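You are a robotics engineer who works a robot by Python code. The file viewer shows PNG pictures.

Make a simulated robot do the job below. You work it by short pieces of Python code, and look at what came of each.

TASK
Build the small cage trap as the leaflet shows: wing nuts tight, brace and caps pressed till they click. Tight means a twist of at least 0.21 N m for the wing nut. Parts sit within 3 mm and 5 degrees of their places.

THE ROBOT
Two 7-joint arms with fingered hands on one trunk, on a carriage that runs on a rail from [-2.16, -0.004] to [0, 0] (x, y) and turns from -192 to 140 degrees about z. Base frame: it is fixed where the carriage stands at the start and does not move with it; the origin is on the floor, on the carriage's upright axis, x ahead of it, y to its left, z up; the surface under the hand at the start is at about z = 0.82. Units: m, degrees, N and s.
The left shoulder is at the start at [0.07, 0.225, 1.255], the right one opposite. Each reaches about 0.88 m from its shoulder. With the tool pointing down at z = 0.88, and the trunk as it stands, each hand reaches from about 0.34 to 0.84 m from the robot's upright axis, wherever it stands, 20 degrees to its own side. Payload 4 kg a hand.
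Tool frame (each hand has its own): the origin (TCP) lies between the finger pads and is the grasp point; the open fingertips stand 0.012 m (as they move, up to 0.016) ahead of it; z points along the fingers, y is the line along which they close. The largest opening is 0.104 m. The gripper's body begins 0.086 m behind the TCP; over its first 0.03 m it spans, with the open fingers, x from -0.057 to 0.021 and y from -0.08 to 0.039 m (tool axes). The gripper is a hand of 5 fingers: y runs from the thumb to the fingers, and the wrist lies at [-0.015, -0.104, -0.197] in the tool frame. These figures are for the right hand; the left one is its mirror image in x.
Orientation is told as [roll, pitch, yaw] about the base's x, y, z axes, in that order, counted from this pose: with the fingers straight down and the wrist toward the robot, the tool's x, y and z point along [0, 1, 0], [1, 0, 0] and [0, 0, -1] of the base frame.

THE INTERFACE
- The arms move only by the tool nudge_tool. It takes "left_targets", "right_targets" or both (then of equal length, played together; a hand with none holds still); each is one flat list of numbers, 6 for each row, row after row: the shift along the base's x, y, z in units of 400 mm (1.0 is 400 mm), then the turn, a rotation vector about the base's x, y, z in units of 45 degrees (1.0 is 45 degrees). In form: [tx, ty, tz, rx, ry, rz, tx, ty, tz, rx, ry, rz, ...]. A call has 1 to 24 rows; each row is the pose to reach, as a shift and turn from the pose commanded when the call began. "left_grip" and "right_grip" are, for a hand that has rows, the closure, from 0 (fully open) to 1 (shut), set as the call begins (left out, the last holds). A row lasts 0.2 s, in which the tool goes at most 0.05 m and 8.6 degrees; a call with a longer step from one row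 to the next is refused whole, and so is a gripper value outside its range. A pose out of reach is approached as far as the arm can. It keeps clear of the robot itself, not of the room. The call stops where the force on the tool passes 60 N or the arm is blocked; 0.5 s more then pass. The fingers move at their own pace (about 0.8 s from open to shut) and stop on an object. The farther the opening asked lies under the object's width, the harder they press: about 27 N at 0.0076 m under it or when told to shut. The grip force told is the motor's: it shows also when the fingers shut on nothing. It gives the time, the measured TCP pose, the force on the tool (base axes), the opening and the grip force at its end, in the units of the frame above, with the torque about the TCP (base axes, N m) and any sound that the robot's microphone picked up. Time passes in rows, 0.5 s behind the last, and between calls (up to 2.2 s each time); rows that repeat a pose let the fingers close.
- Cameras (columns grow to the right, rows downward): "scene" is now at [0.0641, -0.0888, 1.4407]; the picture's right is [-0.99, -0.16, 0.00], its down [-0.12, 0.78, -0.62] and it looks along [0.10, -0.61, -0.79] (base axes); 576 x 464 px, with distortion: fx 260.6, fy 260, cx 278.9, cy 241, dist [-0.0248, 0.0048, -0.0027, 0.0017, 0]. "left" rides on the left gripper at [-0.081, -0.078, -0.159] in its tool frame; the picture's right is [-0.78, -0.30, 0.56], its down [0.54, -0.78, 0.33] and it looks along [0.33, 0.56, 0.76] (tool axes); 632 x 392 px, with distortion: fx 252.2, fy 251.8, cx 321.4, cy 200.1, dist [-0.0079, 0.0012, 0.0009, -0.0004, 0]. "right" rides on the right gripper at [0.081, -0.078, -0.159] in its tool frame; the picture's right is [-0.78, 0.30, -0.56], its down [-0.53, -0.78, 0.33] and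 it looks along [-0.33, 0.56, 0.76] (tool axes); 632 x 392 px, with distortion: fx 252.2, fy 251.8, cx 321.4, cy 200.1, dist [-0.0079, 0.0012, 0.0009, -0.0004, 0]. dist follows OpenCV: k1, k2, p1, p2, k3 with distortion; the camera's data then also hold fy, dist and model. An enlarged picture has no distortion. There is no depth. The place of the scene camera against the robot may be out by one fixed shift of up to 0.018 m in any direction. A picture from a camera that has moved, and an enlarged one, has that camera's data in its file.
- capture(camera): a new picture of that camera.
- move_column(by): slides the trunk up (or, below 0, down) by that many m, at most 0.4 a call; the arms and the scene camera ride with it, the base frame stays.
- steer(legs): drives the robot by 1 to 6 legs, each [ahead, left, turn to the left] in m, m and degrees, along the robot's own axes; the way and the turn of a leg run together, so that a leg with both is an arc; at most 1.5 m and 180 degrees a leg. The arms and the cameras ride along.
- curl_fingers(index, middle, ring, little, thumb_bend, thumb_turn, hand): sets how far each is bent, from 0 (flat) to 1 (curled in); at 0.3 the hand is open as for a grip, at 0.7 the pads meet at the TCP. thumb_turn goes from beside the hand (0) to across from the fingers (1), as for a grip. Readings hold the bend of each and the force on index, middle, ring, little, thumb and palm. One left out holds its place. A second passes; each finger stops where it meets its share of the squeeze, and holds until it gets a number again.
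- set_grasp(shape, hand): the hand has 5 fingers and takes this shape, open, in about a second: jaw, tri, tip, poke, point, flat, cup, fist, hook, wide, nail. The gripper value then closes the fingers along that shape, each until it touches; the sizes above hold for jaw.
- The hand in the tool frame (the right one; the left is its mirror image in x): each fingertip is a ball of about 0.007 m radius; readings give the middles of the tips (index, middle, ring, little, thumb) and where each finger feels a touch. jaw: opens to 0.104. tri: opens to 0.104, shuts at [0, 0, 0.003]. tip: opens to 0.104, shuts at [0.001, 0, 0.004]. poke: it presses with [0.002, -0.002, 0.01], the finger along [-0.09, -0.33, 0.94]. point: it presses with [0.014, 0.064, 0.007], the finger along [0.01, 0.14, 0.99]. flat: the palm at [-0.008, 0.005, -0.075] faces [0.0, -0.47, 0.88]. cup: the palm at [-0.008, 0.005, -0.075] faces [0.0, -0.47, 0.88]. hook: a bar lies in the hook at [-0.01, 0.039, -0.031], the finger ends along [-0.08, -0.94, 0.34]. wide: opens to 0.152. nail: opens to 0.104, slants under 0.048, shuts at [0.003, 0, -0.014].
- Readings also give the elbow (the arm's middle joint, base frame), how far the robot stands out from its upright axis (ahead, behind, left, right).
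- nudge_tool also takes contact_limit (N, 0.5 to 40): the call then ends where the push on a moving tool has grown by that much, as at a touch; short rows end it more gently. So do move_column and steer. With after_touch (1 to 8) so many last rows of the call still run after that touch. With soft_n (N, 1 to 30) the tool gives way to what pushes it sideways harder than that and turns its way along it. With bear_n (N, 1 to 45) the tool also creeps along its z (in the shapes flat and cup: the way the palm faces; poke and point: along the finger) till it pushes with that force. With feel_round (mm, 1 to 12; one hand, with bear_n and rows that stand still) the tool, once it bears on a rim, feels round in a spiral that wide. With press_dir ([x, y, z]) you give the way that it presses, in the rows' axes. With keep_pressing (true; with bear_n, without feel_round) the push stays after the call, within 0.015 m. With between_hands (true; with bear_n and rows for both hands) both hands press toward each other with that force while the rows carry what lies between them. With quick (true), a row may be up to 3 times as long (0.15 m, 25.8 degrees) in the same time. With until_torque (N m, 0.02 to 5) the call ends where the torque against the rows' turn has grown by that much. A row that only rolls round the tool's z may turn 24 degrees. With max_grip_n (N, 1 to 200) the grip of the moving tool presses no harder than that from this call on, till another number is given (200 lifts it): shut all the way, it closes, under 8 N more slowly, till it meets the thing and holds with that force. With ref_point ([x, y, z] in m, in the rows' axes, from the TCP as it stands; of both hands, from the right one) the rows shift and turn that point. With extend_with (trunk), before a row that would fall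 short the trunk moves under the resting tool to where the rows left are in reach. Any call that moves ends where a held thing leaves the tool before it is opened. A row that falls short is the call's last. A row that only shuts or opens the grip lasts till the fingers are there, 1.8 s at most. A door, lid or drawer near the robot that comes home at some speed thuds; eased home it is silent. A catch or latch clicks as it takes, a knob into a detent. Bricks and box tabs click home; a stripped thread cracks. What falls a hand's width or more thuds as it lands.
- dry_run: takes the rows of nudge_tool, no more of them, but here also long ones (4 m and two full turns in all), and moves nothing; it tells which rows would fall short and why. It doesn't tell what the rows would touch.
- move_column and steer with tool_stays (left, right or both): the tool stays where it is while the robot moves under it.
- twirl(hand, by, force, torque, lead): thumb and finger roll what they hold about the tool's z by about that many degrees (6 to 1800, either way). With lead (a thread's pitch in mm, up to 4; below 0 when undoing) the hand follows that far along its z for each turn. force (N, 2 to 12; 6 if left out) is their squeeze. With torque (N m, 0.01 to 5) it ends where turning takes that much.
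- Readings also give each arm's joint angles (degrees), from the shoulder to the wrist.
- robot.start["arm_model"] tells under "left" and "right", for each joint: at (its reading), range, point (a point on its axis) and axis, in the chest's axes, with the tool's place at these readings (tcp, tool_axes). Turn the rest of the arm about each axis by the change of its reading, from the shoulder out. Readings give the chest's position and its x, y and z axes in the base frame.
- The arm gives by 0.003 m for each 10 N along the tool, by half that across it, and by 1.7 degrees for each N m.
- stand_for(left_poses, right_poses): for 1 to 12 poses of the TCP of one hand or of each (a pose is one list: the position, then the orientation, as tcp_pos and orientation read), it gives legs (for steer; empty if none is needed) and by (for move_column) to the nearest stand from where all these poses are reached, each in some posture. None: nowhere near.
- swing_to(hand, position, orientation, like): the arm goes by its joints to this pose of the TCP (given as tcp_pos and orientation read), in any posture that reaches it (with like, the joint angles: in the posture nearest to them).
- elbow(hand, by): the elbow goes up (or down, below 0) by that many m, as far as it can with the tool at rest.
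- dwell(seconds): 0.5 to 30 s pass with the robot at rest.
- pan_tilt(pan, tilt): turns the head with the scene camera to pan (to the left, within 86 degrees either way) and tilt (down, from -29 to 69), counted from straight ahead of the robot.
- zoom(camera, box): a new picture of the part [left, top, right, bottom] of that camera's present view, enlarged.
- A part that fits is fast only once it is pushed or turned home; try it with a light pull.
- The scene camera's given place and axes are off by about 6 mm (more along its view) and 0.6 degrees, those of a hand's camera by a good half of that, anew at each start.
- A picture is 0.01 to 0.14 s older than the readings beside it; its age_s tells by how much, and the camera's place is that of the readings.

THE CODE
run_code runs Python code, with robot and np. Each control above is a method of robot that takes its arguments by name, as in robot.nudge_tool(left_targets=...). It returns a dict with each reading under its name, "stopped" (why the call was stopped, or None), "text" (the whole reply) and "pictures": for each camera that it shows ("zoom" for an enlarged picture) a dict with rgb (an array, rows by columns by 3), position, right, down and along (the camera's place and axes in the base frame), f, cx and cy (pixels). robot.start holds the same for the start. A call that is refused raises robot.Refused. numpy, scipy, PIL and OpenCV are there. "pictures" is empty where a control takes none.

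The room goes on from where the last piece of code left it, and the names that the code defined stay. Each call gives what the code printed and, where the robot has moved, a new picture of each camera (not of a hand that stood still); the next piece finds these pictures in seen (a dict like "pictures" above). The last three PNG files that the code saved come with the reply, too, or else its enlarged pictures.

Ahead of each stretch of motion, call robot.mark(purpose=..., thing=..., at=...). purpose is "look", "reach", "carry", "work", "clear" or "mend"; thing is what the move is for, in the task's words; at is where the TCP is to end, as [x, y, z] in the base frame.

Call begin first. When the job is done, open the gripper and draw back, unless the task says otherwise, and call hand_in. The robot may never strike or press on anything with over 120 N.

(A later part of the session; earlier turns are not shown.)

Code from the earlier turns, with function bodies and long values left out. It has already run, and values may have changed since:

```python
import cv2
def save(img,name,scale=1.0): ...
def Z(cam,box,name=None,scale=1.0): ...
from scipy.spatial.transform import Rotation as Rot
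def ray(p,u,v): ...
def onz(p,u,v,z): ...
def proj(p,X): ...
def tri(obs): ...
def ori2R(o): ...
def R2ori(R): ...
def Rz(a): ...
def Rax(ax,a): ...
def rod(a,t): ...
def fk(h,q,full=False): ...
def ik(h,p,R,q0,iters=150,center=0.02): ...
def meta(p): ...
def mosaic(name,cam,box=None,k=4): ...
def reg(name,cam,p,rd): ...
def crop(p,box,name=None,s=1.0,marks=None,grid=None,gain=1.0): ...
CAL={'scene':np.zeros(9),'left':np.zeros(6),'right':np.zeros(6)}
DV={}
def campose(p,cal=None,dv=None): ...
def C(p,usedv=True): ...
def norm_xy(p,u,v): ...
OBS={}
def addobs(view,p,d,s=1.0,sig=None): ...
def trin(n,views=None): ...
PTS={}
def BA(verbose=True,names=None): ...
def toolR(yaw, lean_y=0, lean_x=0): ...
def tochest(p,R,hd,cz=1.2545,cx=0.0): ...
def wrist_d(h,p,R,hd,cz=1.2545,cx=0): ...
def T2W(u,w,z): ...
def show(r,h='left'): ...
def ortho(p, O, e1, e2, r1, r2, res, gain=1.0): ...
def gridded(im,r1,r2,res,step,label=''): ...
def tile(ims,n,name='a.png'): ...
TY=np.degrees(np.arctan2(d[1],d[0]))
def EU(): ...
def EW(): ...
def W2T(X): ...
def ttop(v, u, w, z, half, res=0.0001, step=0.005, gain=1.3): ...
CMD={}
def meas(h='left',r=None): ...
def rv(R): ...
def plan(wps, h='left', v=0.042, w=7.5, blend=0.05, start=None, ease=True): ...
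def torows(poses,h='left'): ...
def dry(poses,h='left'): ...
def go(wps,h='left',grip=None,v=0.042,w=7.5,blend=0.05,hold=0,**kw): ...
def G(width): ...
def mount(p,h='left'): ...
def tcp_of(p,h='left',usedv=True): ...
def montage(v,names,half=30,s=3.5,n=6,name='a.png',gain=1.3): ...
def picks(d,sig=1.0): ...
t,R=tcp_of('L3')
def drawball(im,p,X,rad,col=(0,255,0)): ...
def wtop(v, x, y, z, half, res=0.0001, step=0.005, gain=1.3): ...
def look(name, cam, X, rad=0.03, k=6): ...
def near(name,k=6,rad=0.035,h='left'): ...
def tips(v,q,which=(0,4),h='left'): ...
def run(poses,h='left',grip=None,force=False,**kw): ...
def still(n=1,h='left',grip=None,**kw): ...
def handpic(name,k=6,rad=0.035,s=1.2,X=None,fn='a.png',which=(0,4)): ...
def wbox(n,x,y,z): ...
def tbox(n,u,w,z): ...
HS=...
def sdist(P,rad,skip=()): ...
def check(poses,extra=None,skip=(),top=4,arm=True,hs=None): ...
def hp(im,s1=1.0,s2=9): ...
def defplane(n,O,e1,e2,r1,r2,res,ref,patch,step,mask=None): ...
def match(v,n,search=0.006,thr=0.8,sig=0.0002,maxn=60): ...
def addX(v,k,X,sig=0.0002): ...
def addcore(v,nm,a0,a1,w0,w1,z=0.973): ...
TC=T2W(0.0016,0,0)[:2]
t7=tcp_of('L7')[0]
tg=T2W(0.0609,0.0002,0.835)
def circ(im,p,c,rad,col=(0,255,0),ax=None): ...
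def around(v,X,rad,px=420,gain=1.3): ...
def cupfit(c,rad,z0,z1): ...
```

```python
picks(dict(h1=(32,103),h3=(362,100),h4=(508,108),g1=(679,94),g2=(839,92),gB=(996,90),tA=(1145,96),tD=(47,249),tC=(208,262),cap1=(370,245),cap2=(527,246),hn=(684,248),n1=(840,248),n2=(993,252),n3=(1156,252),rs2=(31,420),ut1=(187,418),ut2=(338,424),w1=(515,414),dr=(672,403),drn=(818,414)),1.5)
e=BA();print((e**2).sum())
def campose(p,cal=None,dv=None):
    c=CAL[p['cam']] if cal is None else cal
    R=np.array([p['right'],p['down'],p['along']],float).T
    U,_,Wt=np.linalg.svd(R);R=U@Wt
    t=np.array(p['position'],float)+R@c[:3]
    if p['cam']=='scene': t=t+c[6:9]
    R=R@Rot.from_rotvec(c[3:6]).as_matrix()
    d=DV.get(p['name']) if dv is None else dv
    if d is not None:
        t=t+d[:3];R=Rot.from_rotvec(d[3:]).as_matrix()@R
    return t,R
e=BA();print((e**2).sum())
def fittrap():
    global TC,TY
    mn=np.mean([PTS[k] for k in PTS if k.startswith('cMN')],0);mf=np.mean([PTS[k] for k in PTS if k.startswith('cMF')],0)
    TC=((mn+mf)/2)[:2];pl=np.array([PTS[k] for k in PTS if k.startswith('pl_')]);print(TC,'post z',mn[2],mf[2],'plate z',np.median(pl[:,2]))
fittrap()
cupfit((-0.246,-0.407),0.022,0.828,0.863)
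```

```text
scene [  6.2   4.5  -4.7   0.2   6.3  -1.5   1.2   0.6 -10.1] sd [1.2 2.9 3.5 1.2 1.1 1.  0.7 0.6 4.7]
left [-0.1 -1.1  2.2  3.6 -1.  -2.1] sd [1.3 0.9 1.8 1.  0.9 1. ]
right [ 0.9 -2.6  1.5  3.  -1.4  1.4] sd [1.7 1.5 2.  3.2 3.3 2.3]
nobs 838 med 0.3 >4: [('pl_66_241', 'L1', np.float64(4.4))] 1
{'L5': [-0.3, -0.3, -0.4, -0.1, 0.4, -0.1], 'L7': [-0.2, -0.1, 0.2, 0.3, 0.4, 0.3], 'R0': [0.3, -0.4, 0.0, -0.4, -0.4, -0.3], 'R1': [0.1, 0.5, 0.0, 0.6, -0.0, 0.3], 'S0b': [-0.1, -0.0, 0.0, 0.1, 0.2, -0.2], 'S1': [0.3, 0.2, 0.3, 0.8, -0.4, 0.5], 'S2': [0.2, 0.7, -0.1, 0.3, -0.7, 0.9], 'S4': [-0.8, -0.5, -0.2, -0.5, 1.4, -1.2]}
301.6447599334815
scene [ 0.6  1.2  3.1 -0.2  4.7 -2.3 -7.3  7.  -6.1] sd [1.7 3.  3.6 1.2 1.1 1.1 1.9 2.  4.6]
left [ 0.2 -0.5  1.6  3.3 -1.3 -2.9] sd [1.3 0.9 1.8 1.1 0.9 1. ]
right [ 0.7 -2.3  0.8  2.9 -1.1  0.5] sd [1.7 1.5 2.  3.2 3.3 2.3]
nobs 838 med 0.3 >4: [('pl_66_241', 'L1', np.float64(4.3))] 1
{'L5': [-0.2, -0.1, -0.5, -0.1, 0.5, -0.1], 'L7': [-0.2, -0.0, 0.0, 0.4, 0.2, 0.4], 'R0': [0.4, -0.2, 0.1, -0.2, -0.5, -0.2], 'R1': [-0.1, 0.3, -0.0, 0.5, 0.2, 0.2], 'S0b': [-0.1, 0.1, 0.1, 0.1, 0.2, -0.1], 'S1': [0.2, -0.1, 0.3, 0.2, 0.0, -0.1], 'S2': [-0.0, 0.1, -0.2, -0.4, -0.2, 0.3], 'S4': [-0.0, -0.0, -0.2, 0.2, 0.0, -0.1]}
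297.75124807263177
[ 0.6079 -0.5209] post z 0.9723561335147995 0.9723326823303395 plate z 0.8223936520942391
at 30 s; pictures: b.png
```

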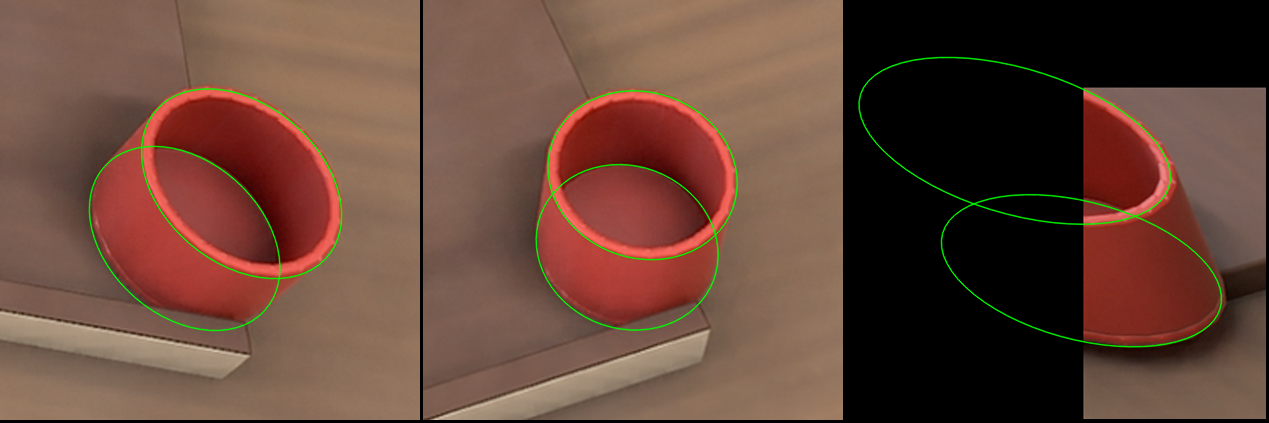

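```python
cup=np.array([-0.2463,-0.4072,0.857])
for y in(-90,-70,-55,-40,-25,0):
    print(y,end=' ');check([(T2W(0.15,0,0.851)+[0,0,dz],toolR(y)) for dz in(0.08,0.04,0)],skip=('table',),top=3)
CMD['left']=(tg,toolR(-90));p0=tg
robot.mark(purpose="clear",thing="spring",at=(p0+[0,0,0.19]).tolist())
ps=[CMD['left']]+plan([(p0+[0,0,0.03],None,0.02),(p0+[0,0,0.175],None)])
r=run(ps,grip=G(0.032))
look('L9','left',T2W(0.06,0,0.83),0.03);save(ttop('L9',0.06,0,0.8346,0.02),'a.png')
```

```text
-90 clear mm: [(-19.9, 'studRN', 'fl2', 2), (-19.2, 'postRN', 'fl1', 2), (16.3, 'postRF', 'rpip', 2)] | rows 3 ik err 0.0036 q_end [ 168.  110. -145.    8.  103.  -61.  -79.]
-70 clear mm: [(-11.9, 'postRN', 'fl1', 2), (0.3, 'studRN', 'fl2', 2), (22.9, 'postRF', 'mpip', 0)] | rows 3 ik err 0.0000 q_end [ 135.  116. -139.   39.  107.  -40.  -40.]
-55 clear mm: [(0.4, 'postRN', 'palm', 2), (11.6, 'studRN', 'palm', 2), (25.5, 'postRF', 'ipip', 2)] | rows 3 ik err 0.0000 q_end [ 119.  113. -142.   49.  103.  -27.   -6.]
-40 clear mm: [(3.4, 'postRN', 'palm', 2), (16.4, 'studRN', 'palm', 2), (24.5, 'postRF', 'ipip', 2)] | rows 3 ik err 0.0000 q_end [  96.  104. -142.   55.   93.  -18.   36.]
-25 clear mm: [(10.4, 'postRN', 'palm', 2), (21.6, 'studRN', 'palm', 2), (27.7, 'postRF', 'ipip', 0)] | rows 3 ik err 0.0000 q_end [  86.  100. -137.   57.   76.  -25.   71.]
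0 clear mm: [(8.7, 'postRN', 'palm', 2), (18.5, 'studRN', 'palm', 1), (35.8, 'postRF', 'imcp', 2)] | rows 3 ik err 0.0000 q_end [  86.   94. -139.   53.   77.  -41.   95.]
t 32.5 stop: None | p [0.6671, -0.5068, 1.0084] o [0.2, -0.1, -89.9] F [0.9, 0.6, -0.5] T [0.03, 0.01, 0.0] w 0.0321 gf 0.1 ff [0.1, 0.0, 0.0, 0.0, 0.0, 0.0] q [103.0, 120.5, -100.7, 70.4, 102.7, -55.8, -33.1] cz 1.2568 | left joints allow a turn about the tool's z of: [50.0, -180.0]
   meas-cmd mm [-0.4  1.4 -1.6] deg [-0.1 -0.2  0.1]
at 33 s; pictures: scene, left, a.png
```

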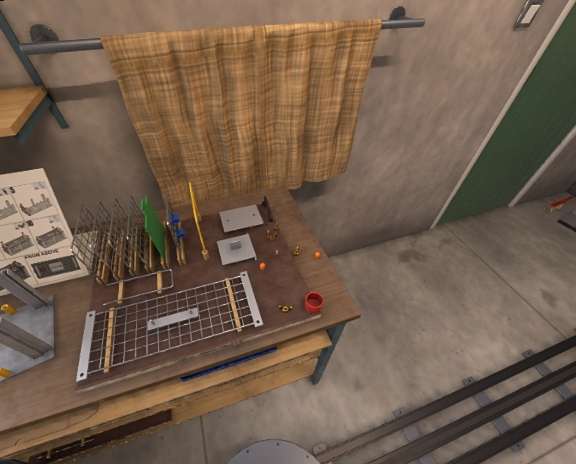

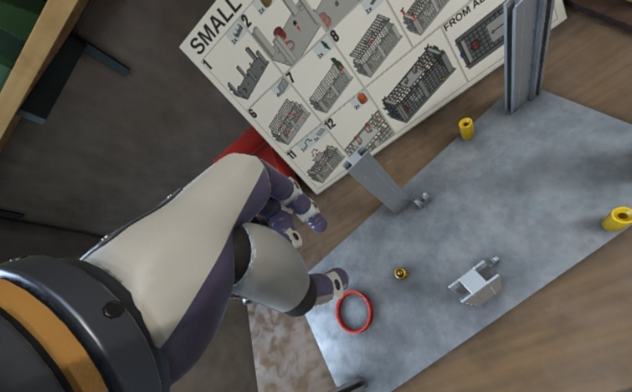

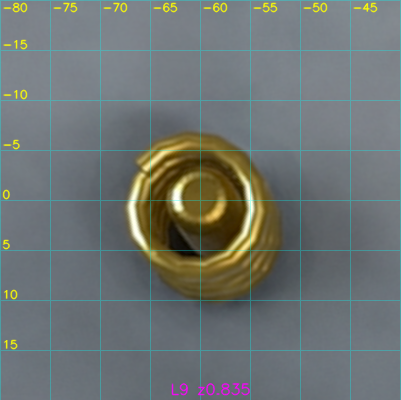

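```python
mosaic('L9','left',[170,0,632,392],4);match('L9','pl');match('L9','lf',search=0.008);BA(False);fittrap();print(np.round(CAL['left']*1000,1),np.round(DV['L9']*1000,1))
for ly in(-8,0,8):
    print(ly,end=' ');check([(T2W(0.15,0,0.851)+[0,0,dz],toolR(-20,ly)) for dz in(0.08,0.04,0)],skip=('table',),top=3)
print(toolR(-20,8)[:,2])
```

```text
L9 pl 60 shift mm [-0.53 -1.14] sd [0.32 0.19]
L9 lf 60 shift mm [-1.55 -0.81] sd [0.98 0.73]
[ 0.6078 -0.521 ] post z 0.9726275799350712 0.9727688331279067 plate z 0.8228016077448165
[ 0.3 -0.4  1.5  3.8 -1.3 -2.8] [-0.   0.2 -0.5  0.6  0.4 -0. ]
-8 clear mm: [(-3.0, 'postRN', 'palm', 2), (8.6, 'studRN', 'palm', 1), (33.5, 'postRF', 'ipip', 2)] | rows 3 ik err 0.0000 q_end [  99.  106. -141.   58.   71.  -25.   75.]
0 clear mm: [(10.4, 'postRN', 'palm', 2), (22.1, 'studRN', 'palm', 2), (29.5, 'postRF', 'ipip', 2)] | rows 3 ik err 0.0000 q_end [  91.  101. -139.   57.   72.  -29.   77.]
8 clear mm: [(16.0, 'postMF', 'cam', 2), (24.7, 'postRN', 'palm', 2), (25.5, 'postRF', 'ipp', 2)] | rows 3 ik err 0.0000 q_end [  82.   95. -135.   55.   75.  -35.   76.]
[ 0.0476  0.1308 -0.9903]
at 33 s; pictures: 228_zoom.png, 229_zoom.png, 230_zoom.png
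```

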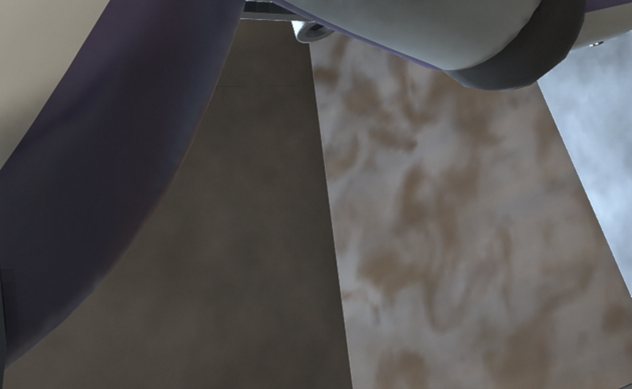

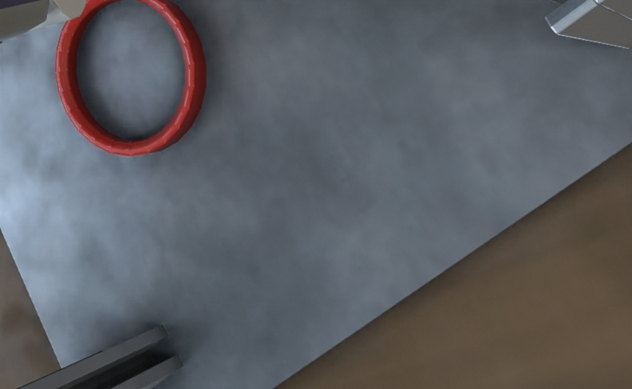

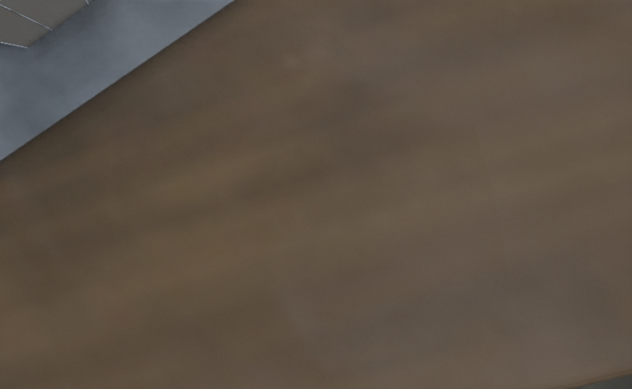

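```python
_mos0=mosaic
def mosaic(*a,**k):
    p=_mos0(*a,**k);save(np.zeros((4,4,3)),'_.png');return p
CMD['left']=tcp_of('L9');p0=CMD['left'][0]
Rc=toolR(-152,5)
ps=plan([(p0+[-0.07,0.0,0.025],toolR(-95)),([0.3,-0.50,1.03],toolR(-115,2)),([-0.19,-0.42,0.97],toolR(-150,5)),(cup+[0,0,0.035],Rc,0.035)],v=0.058,w=8,blend=0.08)
check(ps,skip=('tray','table'))
robot.mark(purpose="reach",thing="cup",at=cup.tolist())
r=run(ps,grip=G(0.066),quick=True)
look('L10','left',cup,0.06,4)
q=around('L10',[cup[0],cup[1],0.85],0.06,600);circ(q['rgb'],q,[*cup[:2],0.863],0.022);circ(q['rgb'],q,[*cup[:2],0.828],0.022);save(q['rgb'],'a.png');print(tcp_of('L10')[0])
```

```text
clear mm: [(30.3, 'studFN', 'ttip', 5), (46.1, 'postFN', 'ttip', 5), (56.9, 'postMN', 'ttip', 1), (70.7, 'postMF', 'itip', 0)] | rows 20 ik err 0.0055 q_end [  72.   17. -100.  106.   33.  -64.   62.]
t 37.0 stop: None | p [-0.2443, -0.4103, 0.8946] o [4.9, 0.2, -152.0] F [0.6, -0.6, 0.4] T [-0.02, 0.02, 0.01] w 0.0658 gf 0.0 ff [0.0, 0.0, 0.0, 0.0, 0.0, 0.0] q [78.3, 16.4, -106.0, 106.5, 36.1, -60.8, 67.2] cz 1.2521 | left joints allow a turn about the tool's z of: [40.0, -130.0]
   meas-cmd mm [ 2.  -3.1  2.6] deg [ 0.18 -0.13  0.  ]
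[-0.2461 -0.4102  0.8937]
at 37 s; pictures: scene, left, a.png
```

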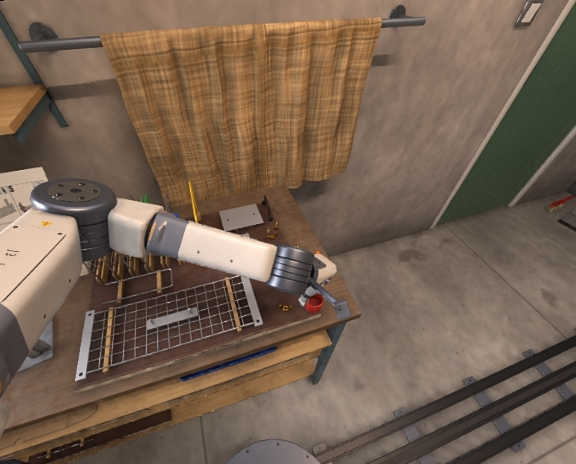

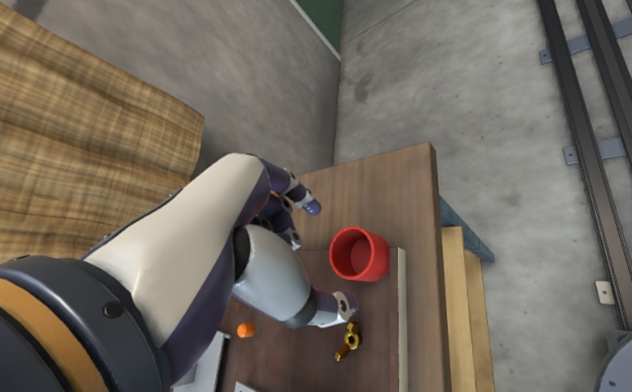

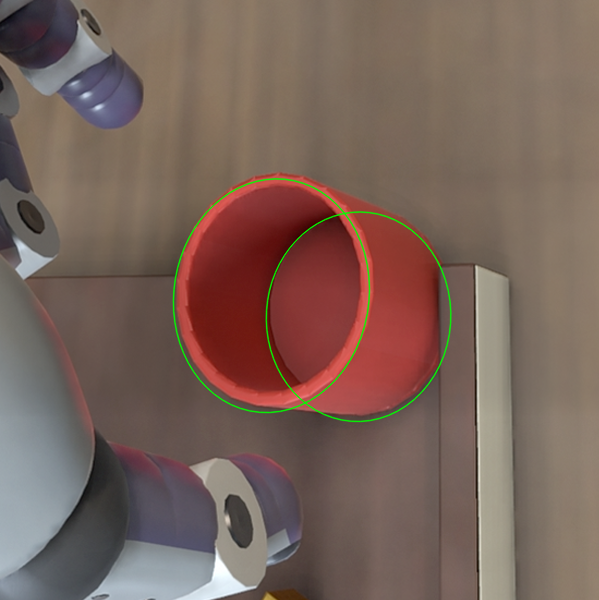

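```python
CMD['left']=(tcp_of('L10')[0],Rc)
cup=np.array([-0.2472,-0.4072,0.857])
r=go([(cup+[0,0,0.015],Rc,0.02),(cup,Rc,0.012)],blend=0.008)
r=still(1,grip=1.0,max_grip_n=8);print(r['left_fingertips'])
look('L11','left',cup,0.05,4)
q=around('L11',[cup[0],cup[1],0.85],0.05,500);circ(q['rgb'],q,[*cup[:2],0.863],0.022);circ(q['rgb'],q,[*cup[:2],0.828],0.022);tips('L11',q);save(q['rgb'],'a.png');print(tcp_of('L11')[0])
```

```text
t 38.2 stop: None | p [-0.248, -0.4046, 0.8571] o [4.9, 0.2, -152.0] F [0.3, 0.2, 1.0] T [0.0, 0.01, 0.04] w 0.0658 gf 0.0 ff [0.0, 0.0, 0.0, 0.0, 0.0, 0.0] q [74.0, 15.0, -108.1, 102.9, 31.1, -58.7, 68.7] cz 1.255 | left joints allow a turn about the tool's z of: [40.0, -130.0]
   meas-cmd mm [-0.8  2.6  0.1] deg [ 0.18 -0.13  0.  ]
t 40.1 stop: None | p [-0.2478, -0.4046, 0.8572] o [4.9, 0.2, -152.0] F [0.0, -0.1, -0.5] T [-0.01, 0.03, 0.0] w 0.0376 gf 8.3 ff [7.1, 0.0, 0.0, 0.0, 6.9, 0.0] q [74.0, 15.0, -108.1, 102.9, 31.0, -58.7, 68.7] cz 1.255 | left joints allow a turn about the tool's z of: [40.0, -130.0]
   meas-cmd mm [-0.6  2.6  0.2] deg [ 0.18 -0.13  0.  ]
[[0.0003, 0.0246, 0.0045], [0.0093, -0.0034, -0.0519], [0.0246, -0.007, -0.0601], [0.0364, -0.0059, -0.066], [-0.0005, -0.0294, 0.0031]]
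[-0.2454 -0.4054  0.8571]
at 40 s; pictures: scene, left, a.png
```

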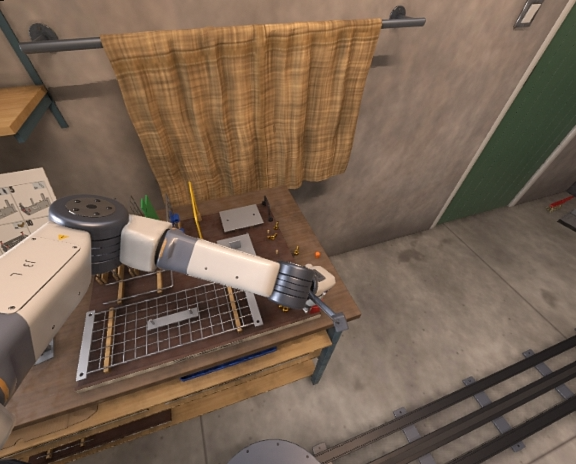

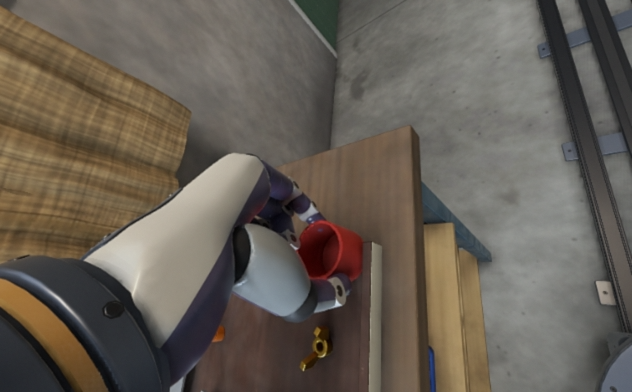

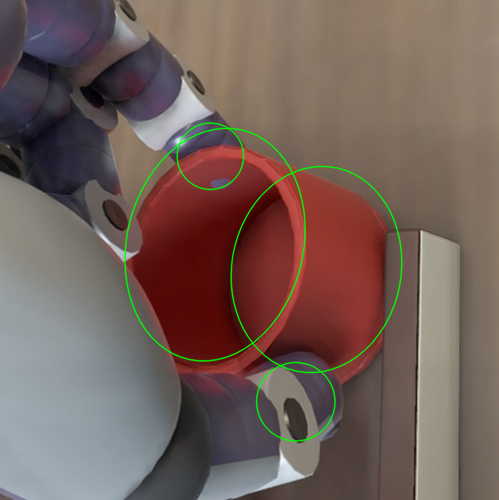

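```python
CMD['left']=(np.mean([tcp_of('L11')[0],meas()[0],cup],0),Rc);p0=CMD['left'][0]
Rp=toolR(-20,5);ringT=T2W(0.15,0,0.8514)+Rp@np.array([0,0.0024,0])
ps=plan([(p0+[0,0,0.07],None,0.03),([0.05,-0.47,1.03],toolR(-110,5)),([0.42,-0.50,1.06],toolR(-60,5)),(ringT+[-0.015,0,0.20],Rp),(ringT+[0,0,0.025],Rp,0.045)],v=0.065,w=9,blend=0.07)
cupS=np.array([[0,-0.0024,0.012,0.028]])
check(ps,extra=cupS,skip=('tray','table'))
robot.mark(purpose="carry",thing="cup",at=ringT.tolist())
r=run(ps,quick=True)
mosaic('L12','left',[200,60,632,392],4);match('L12','pl');BA(False);fittrap();print(np.round(CAL['left']*1000,1),np.round(DV['L12']*1000,1))
t,R=tcp_of('L12');cc=t+R@np.array([0,-0.0024,0]);print(W2T(t),W2T(cc))
q=around('L12',cc-[0,0,0.02],0.06,800);circ(q['rgb'],q,cc+[0,0,0.006],0.022);circ(q['rgb'],q,cc-[0,0,0.029],0.022);circ(q['rgb'],q,T2W(0.15,0,0.8326),0.0265,(255,255,0));save(q['rgb'],'a.png')
```

```text
clear mm: [(19.8, 'postRN', 'palm', 22), (25.4, 'postRF', 'ipp', 22), (27.3, 'studFN', 'part', 13), (30.9, 'studRN', 'palm', 22)] | rows 23 ik err 0.0167 q_end [  93.  103. -131.   59.   67.  -40.   71.]
Traceback (most recent call last):
  File "code42", line 8, in <module>
    r=run(ps,quick=True)
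  File "code27", line 5, in run
    if not t.startswith('every row') and not force: raise RuntimeError(t)
                                                    ^^^^^^^^^^^^^^^^^^^^^
RuntimeError: left hand would fall short: row 8, 9, 10, 11, 12, 13 (row 8: joint 4 at its end (1 is at the shoulder); short by 0.019 m and 2.0 degrees; another posture of the arm reaches the last pose; with extend_with the robot looks for a place from which the rows are in reach)
left fingertips at the last pose, as now bent (base frame): [[0.779, -0.498, 0.871], [0.754, -0.485, 0.928], [0.757, -0.469, 0.937], [0.76, -0.46, 0.944], [0.729, -0.48, 0.873]]
at 40 s; pictures: scene
```

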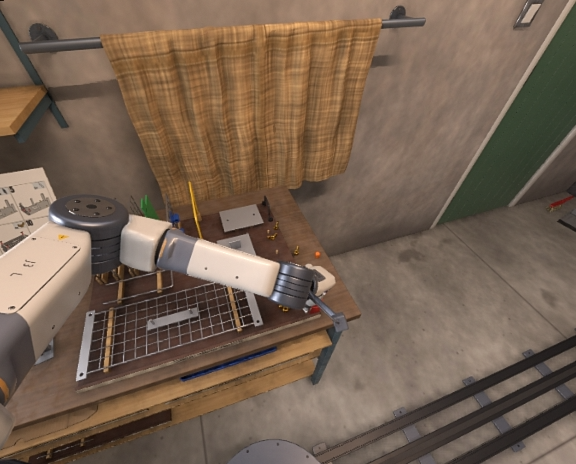

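```python
ps=plan([(p0+[0,-0.005,0.07],None,0.03),([0.0,-0.54,1.04],toolR(-115,5)),([0.36,-0.58,1.065],toolR(-65,5)),(ringT+[-0.015,0,0.20],Rp),(ringT+[0,0,0.025],Rp,0.045)],v=0.067,w=9,blend=0.08)
check(ps,extra=cupS,skip=('tray','table'))
r=run(ps,quick=True)
mosaic('L12','left',[200,60,632,392],4);match('L12','pl');BA(False);fittrap();print(np.round(CAL['left']*1000,1),np.round(DV['L12']*1000,1))
t,R=tcp_of('L12');cc=t+R@np.array([0,-0.0024,0]);print(W2T(t),W2T(cc))
q=around('L12',cc-[0,0,0.02],0.06,800);circ(q['rgb'],q,cc+[0,0,0.006],0.022);circ(q['rgb'],q,cc-[0,0,0.029],0.022);circ(q['rgb'],q,T2W(0.15,0,0.8326),0.0265,(255,255,0));save(q['rgb'],'a.png')
```

```text
clear mm: [(19.8, 'postRN', 'palm', 22), (25.4, 'postRF', 'ipp', 22), (30.9, 'studRN', 'palm', 22), (37.5, 'studRF', 'palm', 22)] | rows 23 ik err 0.0000 q_end [  83.  101. -126.   59.   71.  -38.   73.]
t 45.5 stop: None | p [0.7565, -0.4881, 0.8752] o [4.9, 0.2, -20.3] F [0.0, -0.7, 0.4] T [0.0, 0.04, -0.02] w 0.0366 gf 8.5 ff [7.0, 0.1, 0.0, 0.0, 6.9, 0.0] q [108.2, 106.9, -135.8, 59.1, 60.0, -45.3, 67.0] cz 1.2556 | left joints allow a turn about the tool's z of: [30.0, -60.0]
   meas-cmd mm [-0.4  2.9 -1.2] deg [-0.02  0.22 -0.3 ]
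L12 pl 2 shift mm [-2.7  -1.53] sd [0.17 0.4 ]
[ 0.6082 -0.5206] post z 0.9730175354737955 0.9731648960097157 plate z 0.8230156321736386
[ 0.1 -0.1  0.9  3.6 -1.5 -2.8] [-0.5 -0.1 -0.2 -0.   0.4 -0.1]
[ 0.1521 -0.0001  0.8757] [0.15   0.0011 0.8757]
at 45 s; pictures: scene, left, a.png
```

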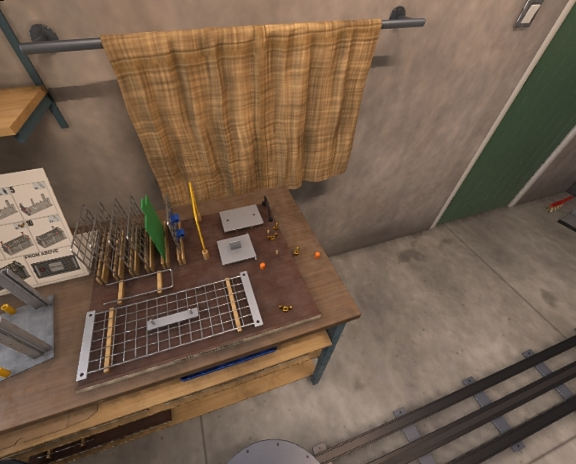

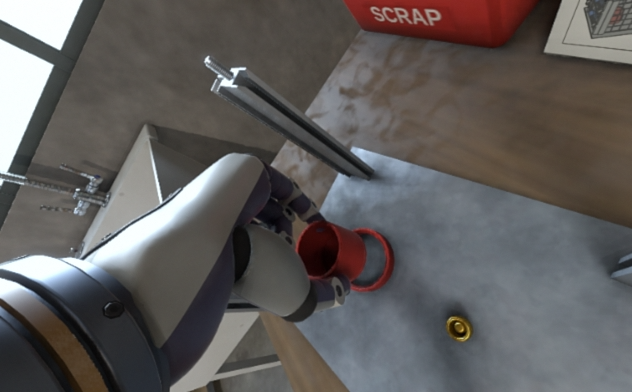

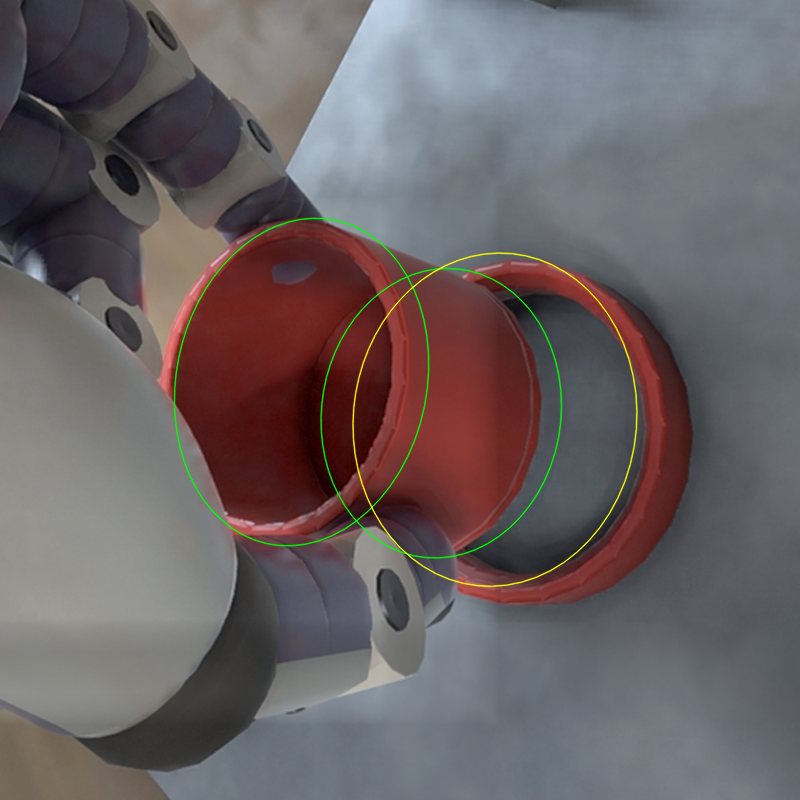

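```python
mosaic('L12','left',[180,0,632,392],4)
for k in list(OBS):OBS[k].pop('L12',None)
DV.pop('L12',None)
t,R=tcp_of('L12');print(W2T(t))
tile([ttop('L12',0.13,-0.02,0.823,(0.11,0.085),0.00035,0.02),ttop('L1',0.13,-0.02,0.823,(0.11,0.085),0.00035,0.02)],2,'a.png')
tile([ttop('L12',0.15,0,0.8326,0.035,0.00016),ttop('L12',0.15,0,t[2]+0.006,0.035,0.00016),ttop('L12',0.15,0,t[2]-0.029,0.035,0.00016),ttop('L12',0.06,0,0.8346,0.02),ttop('L12',0.2,-0.07,0.973,0.02),ttop('L1',0.2,-0.07,0.973,0.02)],3,'b.png')
```

```text
[ 0.1526 -0.0002  0.8759]
at 45 s; pictures: a.png, b.png
```

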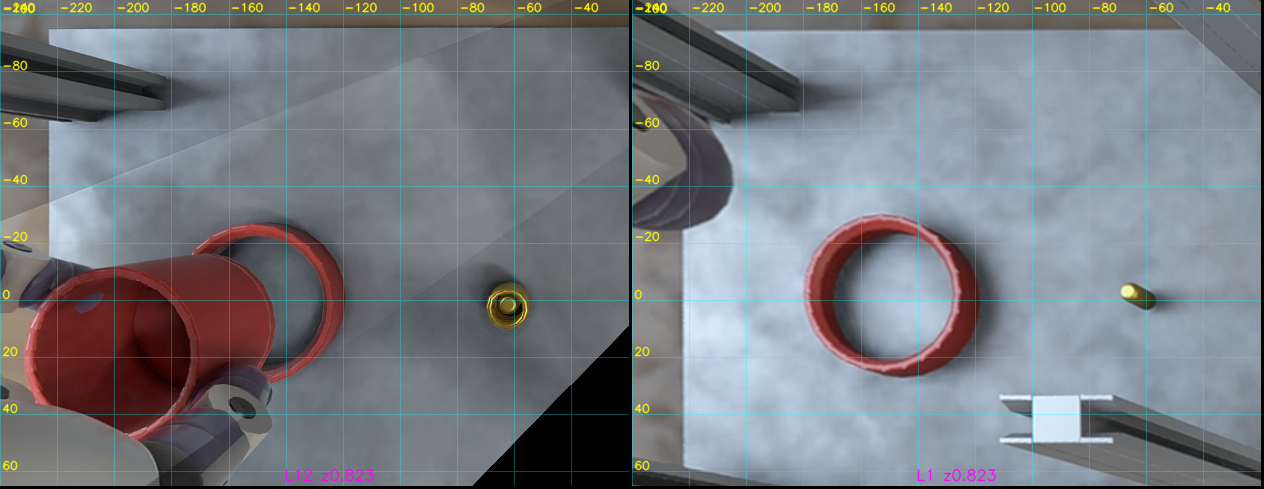

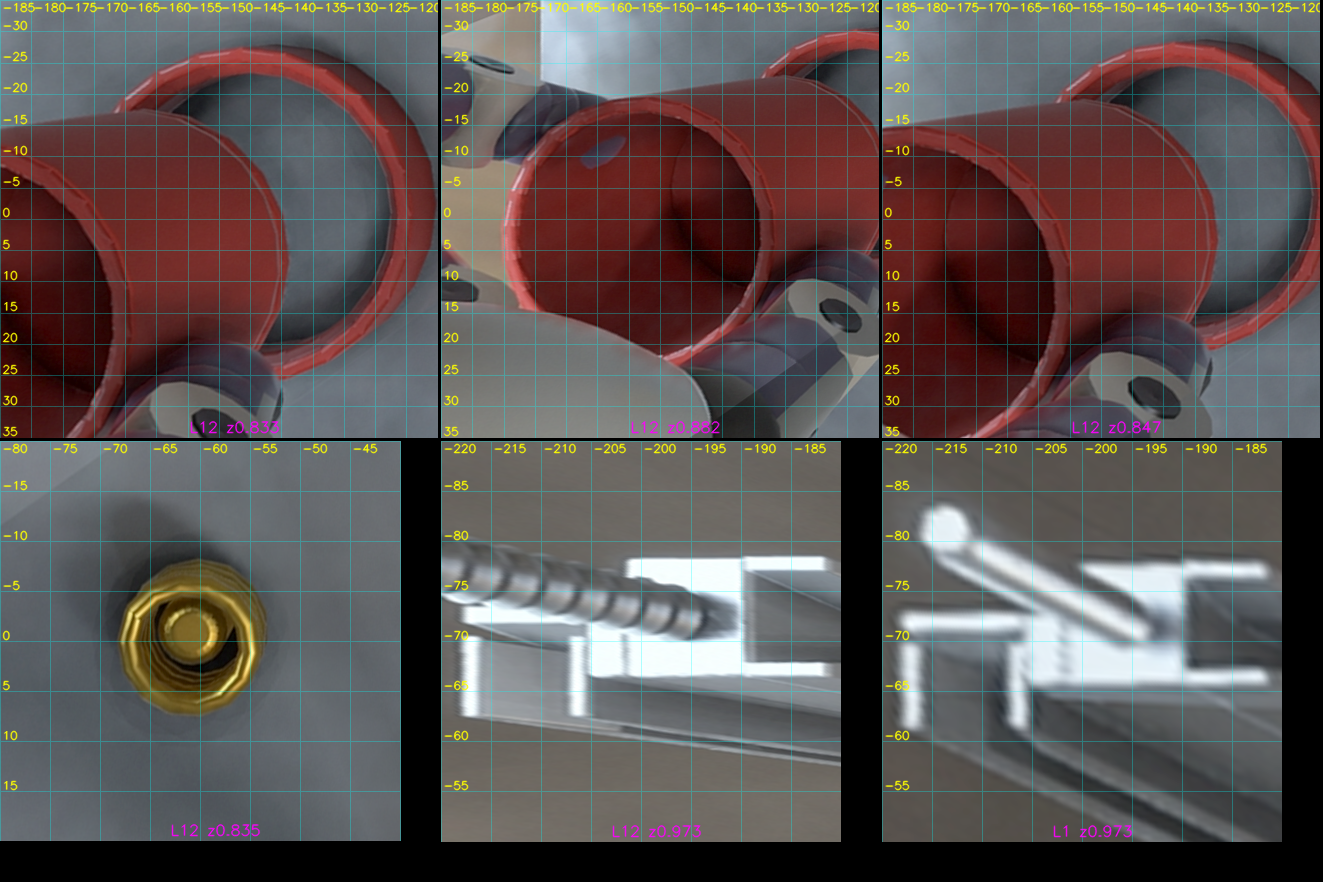

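```python
CMD['left']=(t,Rp)
tg=t+EU()*-0.007+EW()*-0.0032;tg[2]=0.8226+0.029-0.001
r=go([(tg+[0,0,0.015],Rp,0.006),(tg,Rp,0.005)],blend=0.004,contact_limit=4)
look('L13','left',T2W(0.145,0,0.845),0.045,4)
t,R=tcp_of('L13');print(W2T(t))
tile([ttop('L13',0.145,0,0.8326,0.035,0.00016),ttop('L13',0.145,0,0.8576,0.035,0.00016)],2)
```

```text
t 47.4 stop: None | p [0.7494, -0.4937, 0.8513] o [4.8, 0.2, -20.2] F [1.3, 2.1, 3.2] T [0.01, -0.01, -0.03] w 0.0355 gf 8.5 ff [7.4, 0.1, 0.1, 0.0, 7.4, 0.1] q [109.7, 102.3, -147.5, 56.4, 64.3, -39.5, 72.4] cz 1.2576 | left joints allow a turn about the tool's z of: [20.0, -50.0]
   meas-cmd mm [-2.   0.2  0.7] deg [-0.12  0.26 -0.2 ]
[ 0.1445 -0.0035  0.8516]
at 47 s; pictures: scene, left, a.png
```

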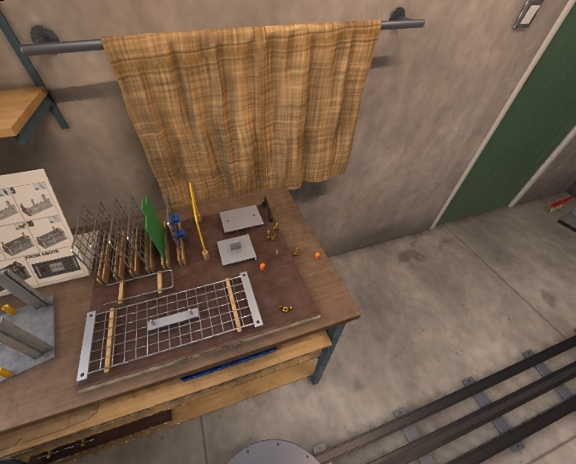

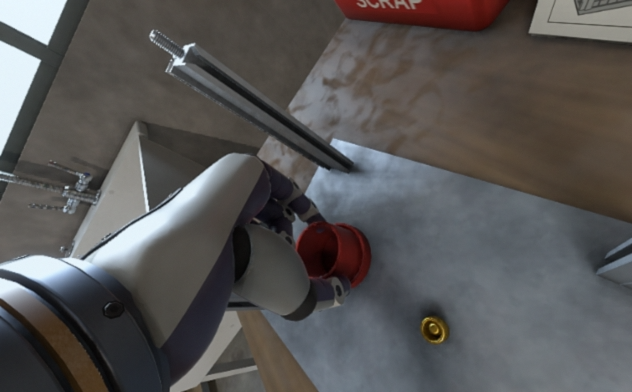

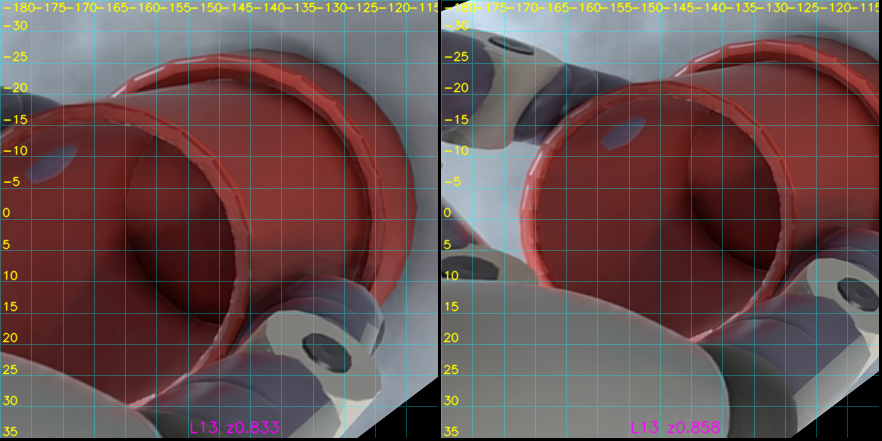

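```python
def gridded(im,r1,r2,res,step,label=''):
    im=im.copy();ov=im.copy();m=1 if step/res>=40 else 2
    A=np.arange(np.ceil(r1[0]/step-1e-6),r1[1]/step).astype(int);B=np.arange(np.ceil(r2[0]/step-1e-6),r2[1]/step).astype(int)
    for i in A:x=int(round((i*step-r1[0])/res));cv2.line(ov,(x,0),(x,im.shape[0]),(0,255,255) if i%m==0 else (0,150,150),1)
    for i in B:y=int(round((i*step-r2[0])/res));cv2.line(ov,(0,y),(im.shape[1],y),(0,255,255) if i%m==0 else (0,150,150),1)
    im=cv2.addWeighted(ov,0.3,im,0.7,0)
    for i in A:
        if i%m==0:cv2.putText(im,'%d'%round(i*step*1000),(int((i*step-r1[0])/res)+2,11),0,0.36,(255,255,0),1,cv2.LINE_AA)
    for i in B:
        if i%m==0:cv2.putText(im,'%d'%round(i*step*1000),(2,int((i*step-r2[0])/res)-2),0,0.36,(255,255,0),1,cv2.LINE_AA)
    if label: cv2.putText(im,label,(im.shape[1]//2-30,im.shape[0]-6),0,0.5,(255,0,255),1,cv2.LINE_AA)
    return im
for k in('tA','tB','tC','tD','tb1','tb2'):print(k,PTS[k])
tile([wtop(v,-0.10,-0.648,0.8445,(0.06,0.065),0.00028,0.01) for v in('L2','S4','L5')],3,'a.png')
tile([wtop(v,-0.10,-0.648,0.877,(0.022,0.012)) for v in('L2','S4','L5')]+[wtop(v,-0.143,-0.597,0.841,(0.022,0.012)) for v in('L2','S4','R1')],3,'b.png')
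```

```text
tA [-0.0489 -0.6961  0.8432]
tB [-0.1482 -0.6961  0.8442]
tC [-0.1484 -0.6009  0.8436]
tD [-0.049  -0.601   0.8426]
tb1 [-0.0833 -0.6494  0.8753]
tb2 [-0.1142 -0.6486  0.8766]
at 47 s; pictures: a.png, b.png
```

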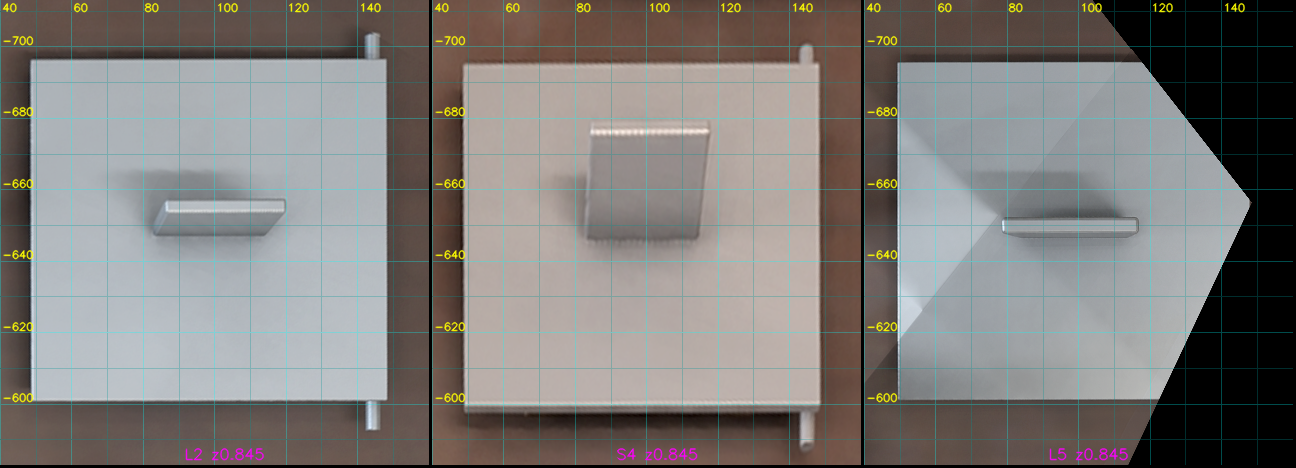

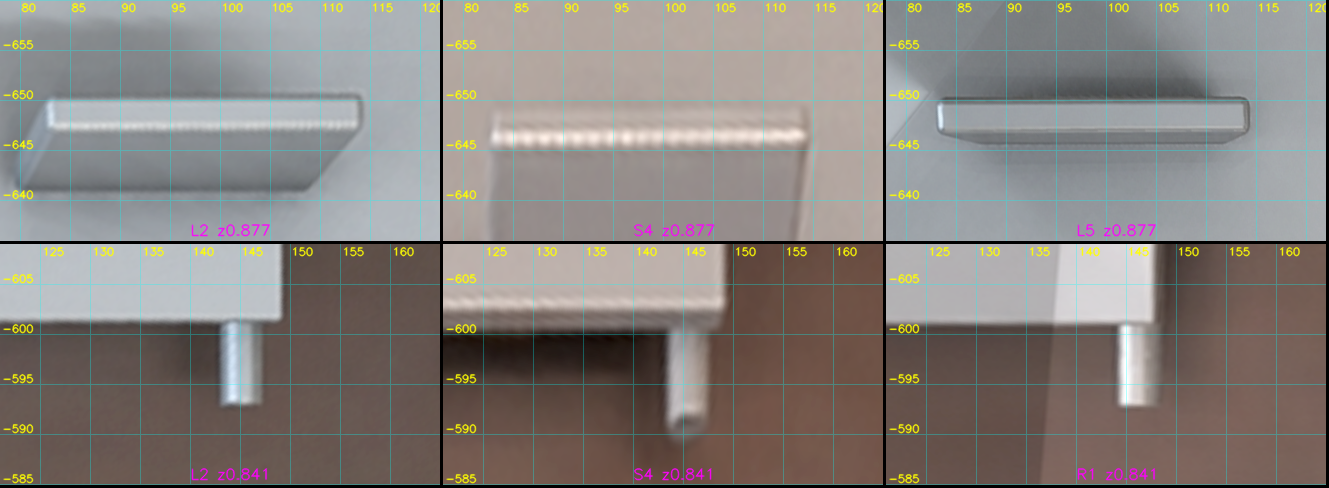

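```python
HJ=HS.copy()  # jaw, nearly shut
HJ[5]=[.011,.012,.002,.010];HJ[6]=[.028,.012,-.002,.010]
HJ=np.vstack([HJ[:10],HJ[10:]])
tab=np.array([-0.0985,-0.6485,0.8715]);Rt=toolR(-90,-7)
check([(T2W(0.0215,0,0.865+dz),toolR(-78.1,-7)) for dz in(0.1,0.05,0)],skip=('table',),hs=HJ)
check([(tab+[0,0,dz],Rt) for dz in(0.1,0.05,0)],skip=('table','tray'),hs=HJ)
CMD['left']=(tg,Rp);p0=tg
robot.mark(purpose="clear",thing="cup",at=(p0+[0,0,0.18]).tolist())
r=run([CMD['left']]+plan([(p0+[0,0,0.03],None,0.02),(p0+[-0.01,0,0.18],None)]),grip=G(0.06))
robot.mark(purpose="reach",thing="treadle",at=tab.tolist())
ps=plan([([0.62,-0.53,1.06],toolR(-35)),([0.25,-0.60,1.06],toolR(-70)),(tab+[-0.012,0.01,0.19],Rt),(tab+[-0.008,0,0.05],Rt,0.04)],v=0.06,blend=0.06)
check(ps,skip=('table','tray'))
```

```text
clear mm: [(8.5, 'postMN', 'fl1', 2), (23.4, 'postMF', 'ipip', 1), (90.5, 'postRN', 'palm', 2), (98.1, 'postRF', 'palm', 2)] | rows 3 ik err 0.0000 q_end [ 116.  120. -131.   69.  105.  -35.  -23.]
clear mm: [(12.9, 'brace', 'palm', 2), (65.9, 'roof', 'tip_', 2), (86.4, 'rear', 'palm', 2), (137.4, 'door', 'palm', 2)] | rows 3 ik err 0.0000 q_end [  84.   31. -116.   89.   42.  -58.  108.]
t 50.4 stop: None | p [0.7384, -0.495, 1.0303] o [5.0, 0.2, -20.3] F [-0.2, 0.4, 0.3] T [-0.01, 0.01, 0.01] w 0.0618 gf 0.1 ff [0.0, 0.0, 0.1, 0.1, 0.1, 0.0] q [97.9, 113.7, -97.8, 72.7, 54.4, -70.1, 56.1] cz 1.2552 | left joints allow a turn about the tool's z of: [90.0, -80.0]
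   meas-cmd mm [-3.  -1.1 -0.3] deg [ 0.07  0.19 -0.3 ]
clear mm: [(24.4, 'brace', 'palm', 18), (74.2, 'pan3', 'itip', 10), (75.8, 'pan2', 'itip', 9), (77.3, 'studFF', 'itip', 6)] | rows 19 ik err 0.0000 q_end [ 75.  35. -93.  92.  39. -71.  94.]
at 50 s; pictures: scene, left
```

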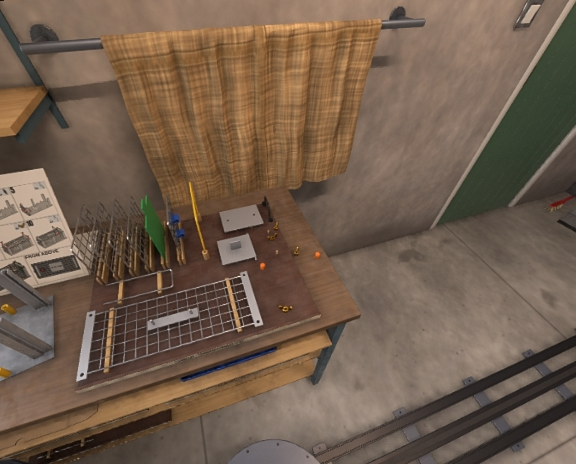

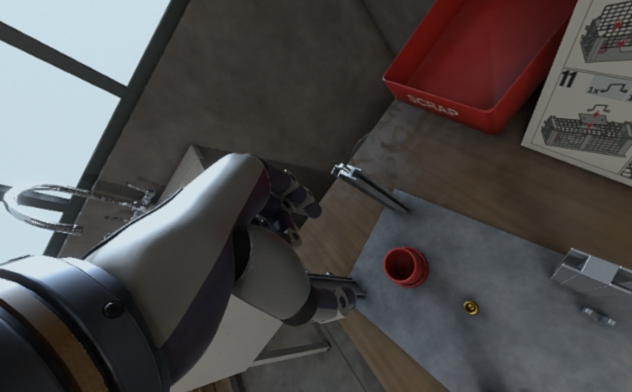

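```python
mosaic('L14','left',[290,0,632,392],5);match('L14','pl',thr=0.7);match('L14','lf',search=0.008);BA(False);fittrap();print(np.round(CAL['left']*1000,1),np.round(DV['L14']*1000,1))
r=robot.set_grasp(shape="jaw",hand="left");show(r)
r=run(ps,grip=G(0.03),quick=True);print(r['left_fingertips'])
look('L15','left',[-0.10,-0.648,0.85],0.075,4)
t,R=tcp_of('L15');print(t)
tile([wtop('L15',-0.10,-0.648,0.8433,(0.06,0.065),0.00028,0.01),wtop('L15',-0.10,-0.648,0.8755,(0.022,0.022))],2)
```

```text
L14 pl 25 shift mm [-1.75  0.02] sd [0.31 0.33]
L14 lf 13 shift mm [-0.78  0.28] sd [0.46 0.26]
[ 0.608  -0.5205] post z 0.9729251248327387 0.9729990695261042 plate z 0.8229464794154906
[ 0.1 -0.3  0.9  3.  -1.  -3. ] [-0.3 -0.2  0.2 -0.4  0.7  0.9]
t 51.3 stop: None | p [0.7383, -0.4952, 1.03] o [4.9, 0.3, -20.4] F [-0.4, -0.3, -0.6] T [-0.02, -0.03, 0.0] w 0.0968 gf 0.1 ff [0.0, 0.0, 0.0, 0.1, 0.0, 0.1] q [97.9, 113.7, -97.9, 72.7, 54.4, -70.0, 56.1] cz 1.2552 | 
t 55.7 stop: None | p [-0.1081, -0.6459, 0.9216] o [-7.1, 0.1, -90.3] F [-0.3, 0.3, 0.0] T [-0.01, 0.0, 0.0] w 0.0304 gf 0.2 ff [0.1, 0.0, 0.0, 0.1, 0.0, 0.1] q [81.1, 34.3, -101.4, 92.6, 42.4, -67.0, 98.2] cz 1.2551 | left joints allow a turn about the tool's z of: [50.0, -120.0]
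   meas-cmd mm [-1.6  2.6  0.1] deg [ 0.1  0.1 -0.3]
[[-0.0064, 0.0216, 0.0039], [0.0117, 0.0221, 0.0037], [0.0268, 0.0227, -0.0007], [0.0431, 0.0245, -0.012], [0.0004, -0.0225, 0.0026]]
[-0.1075 -0.6465  0.9214]
at 56 s; pictures: scene, left, a.png
```

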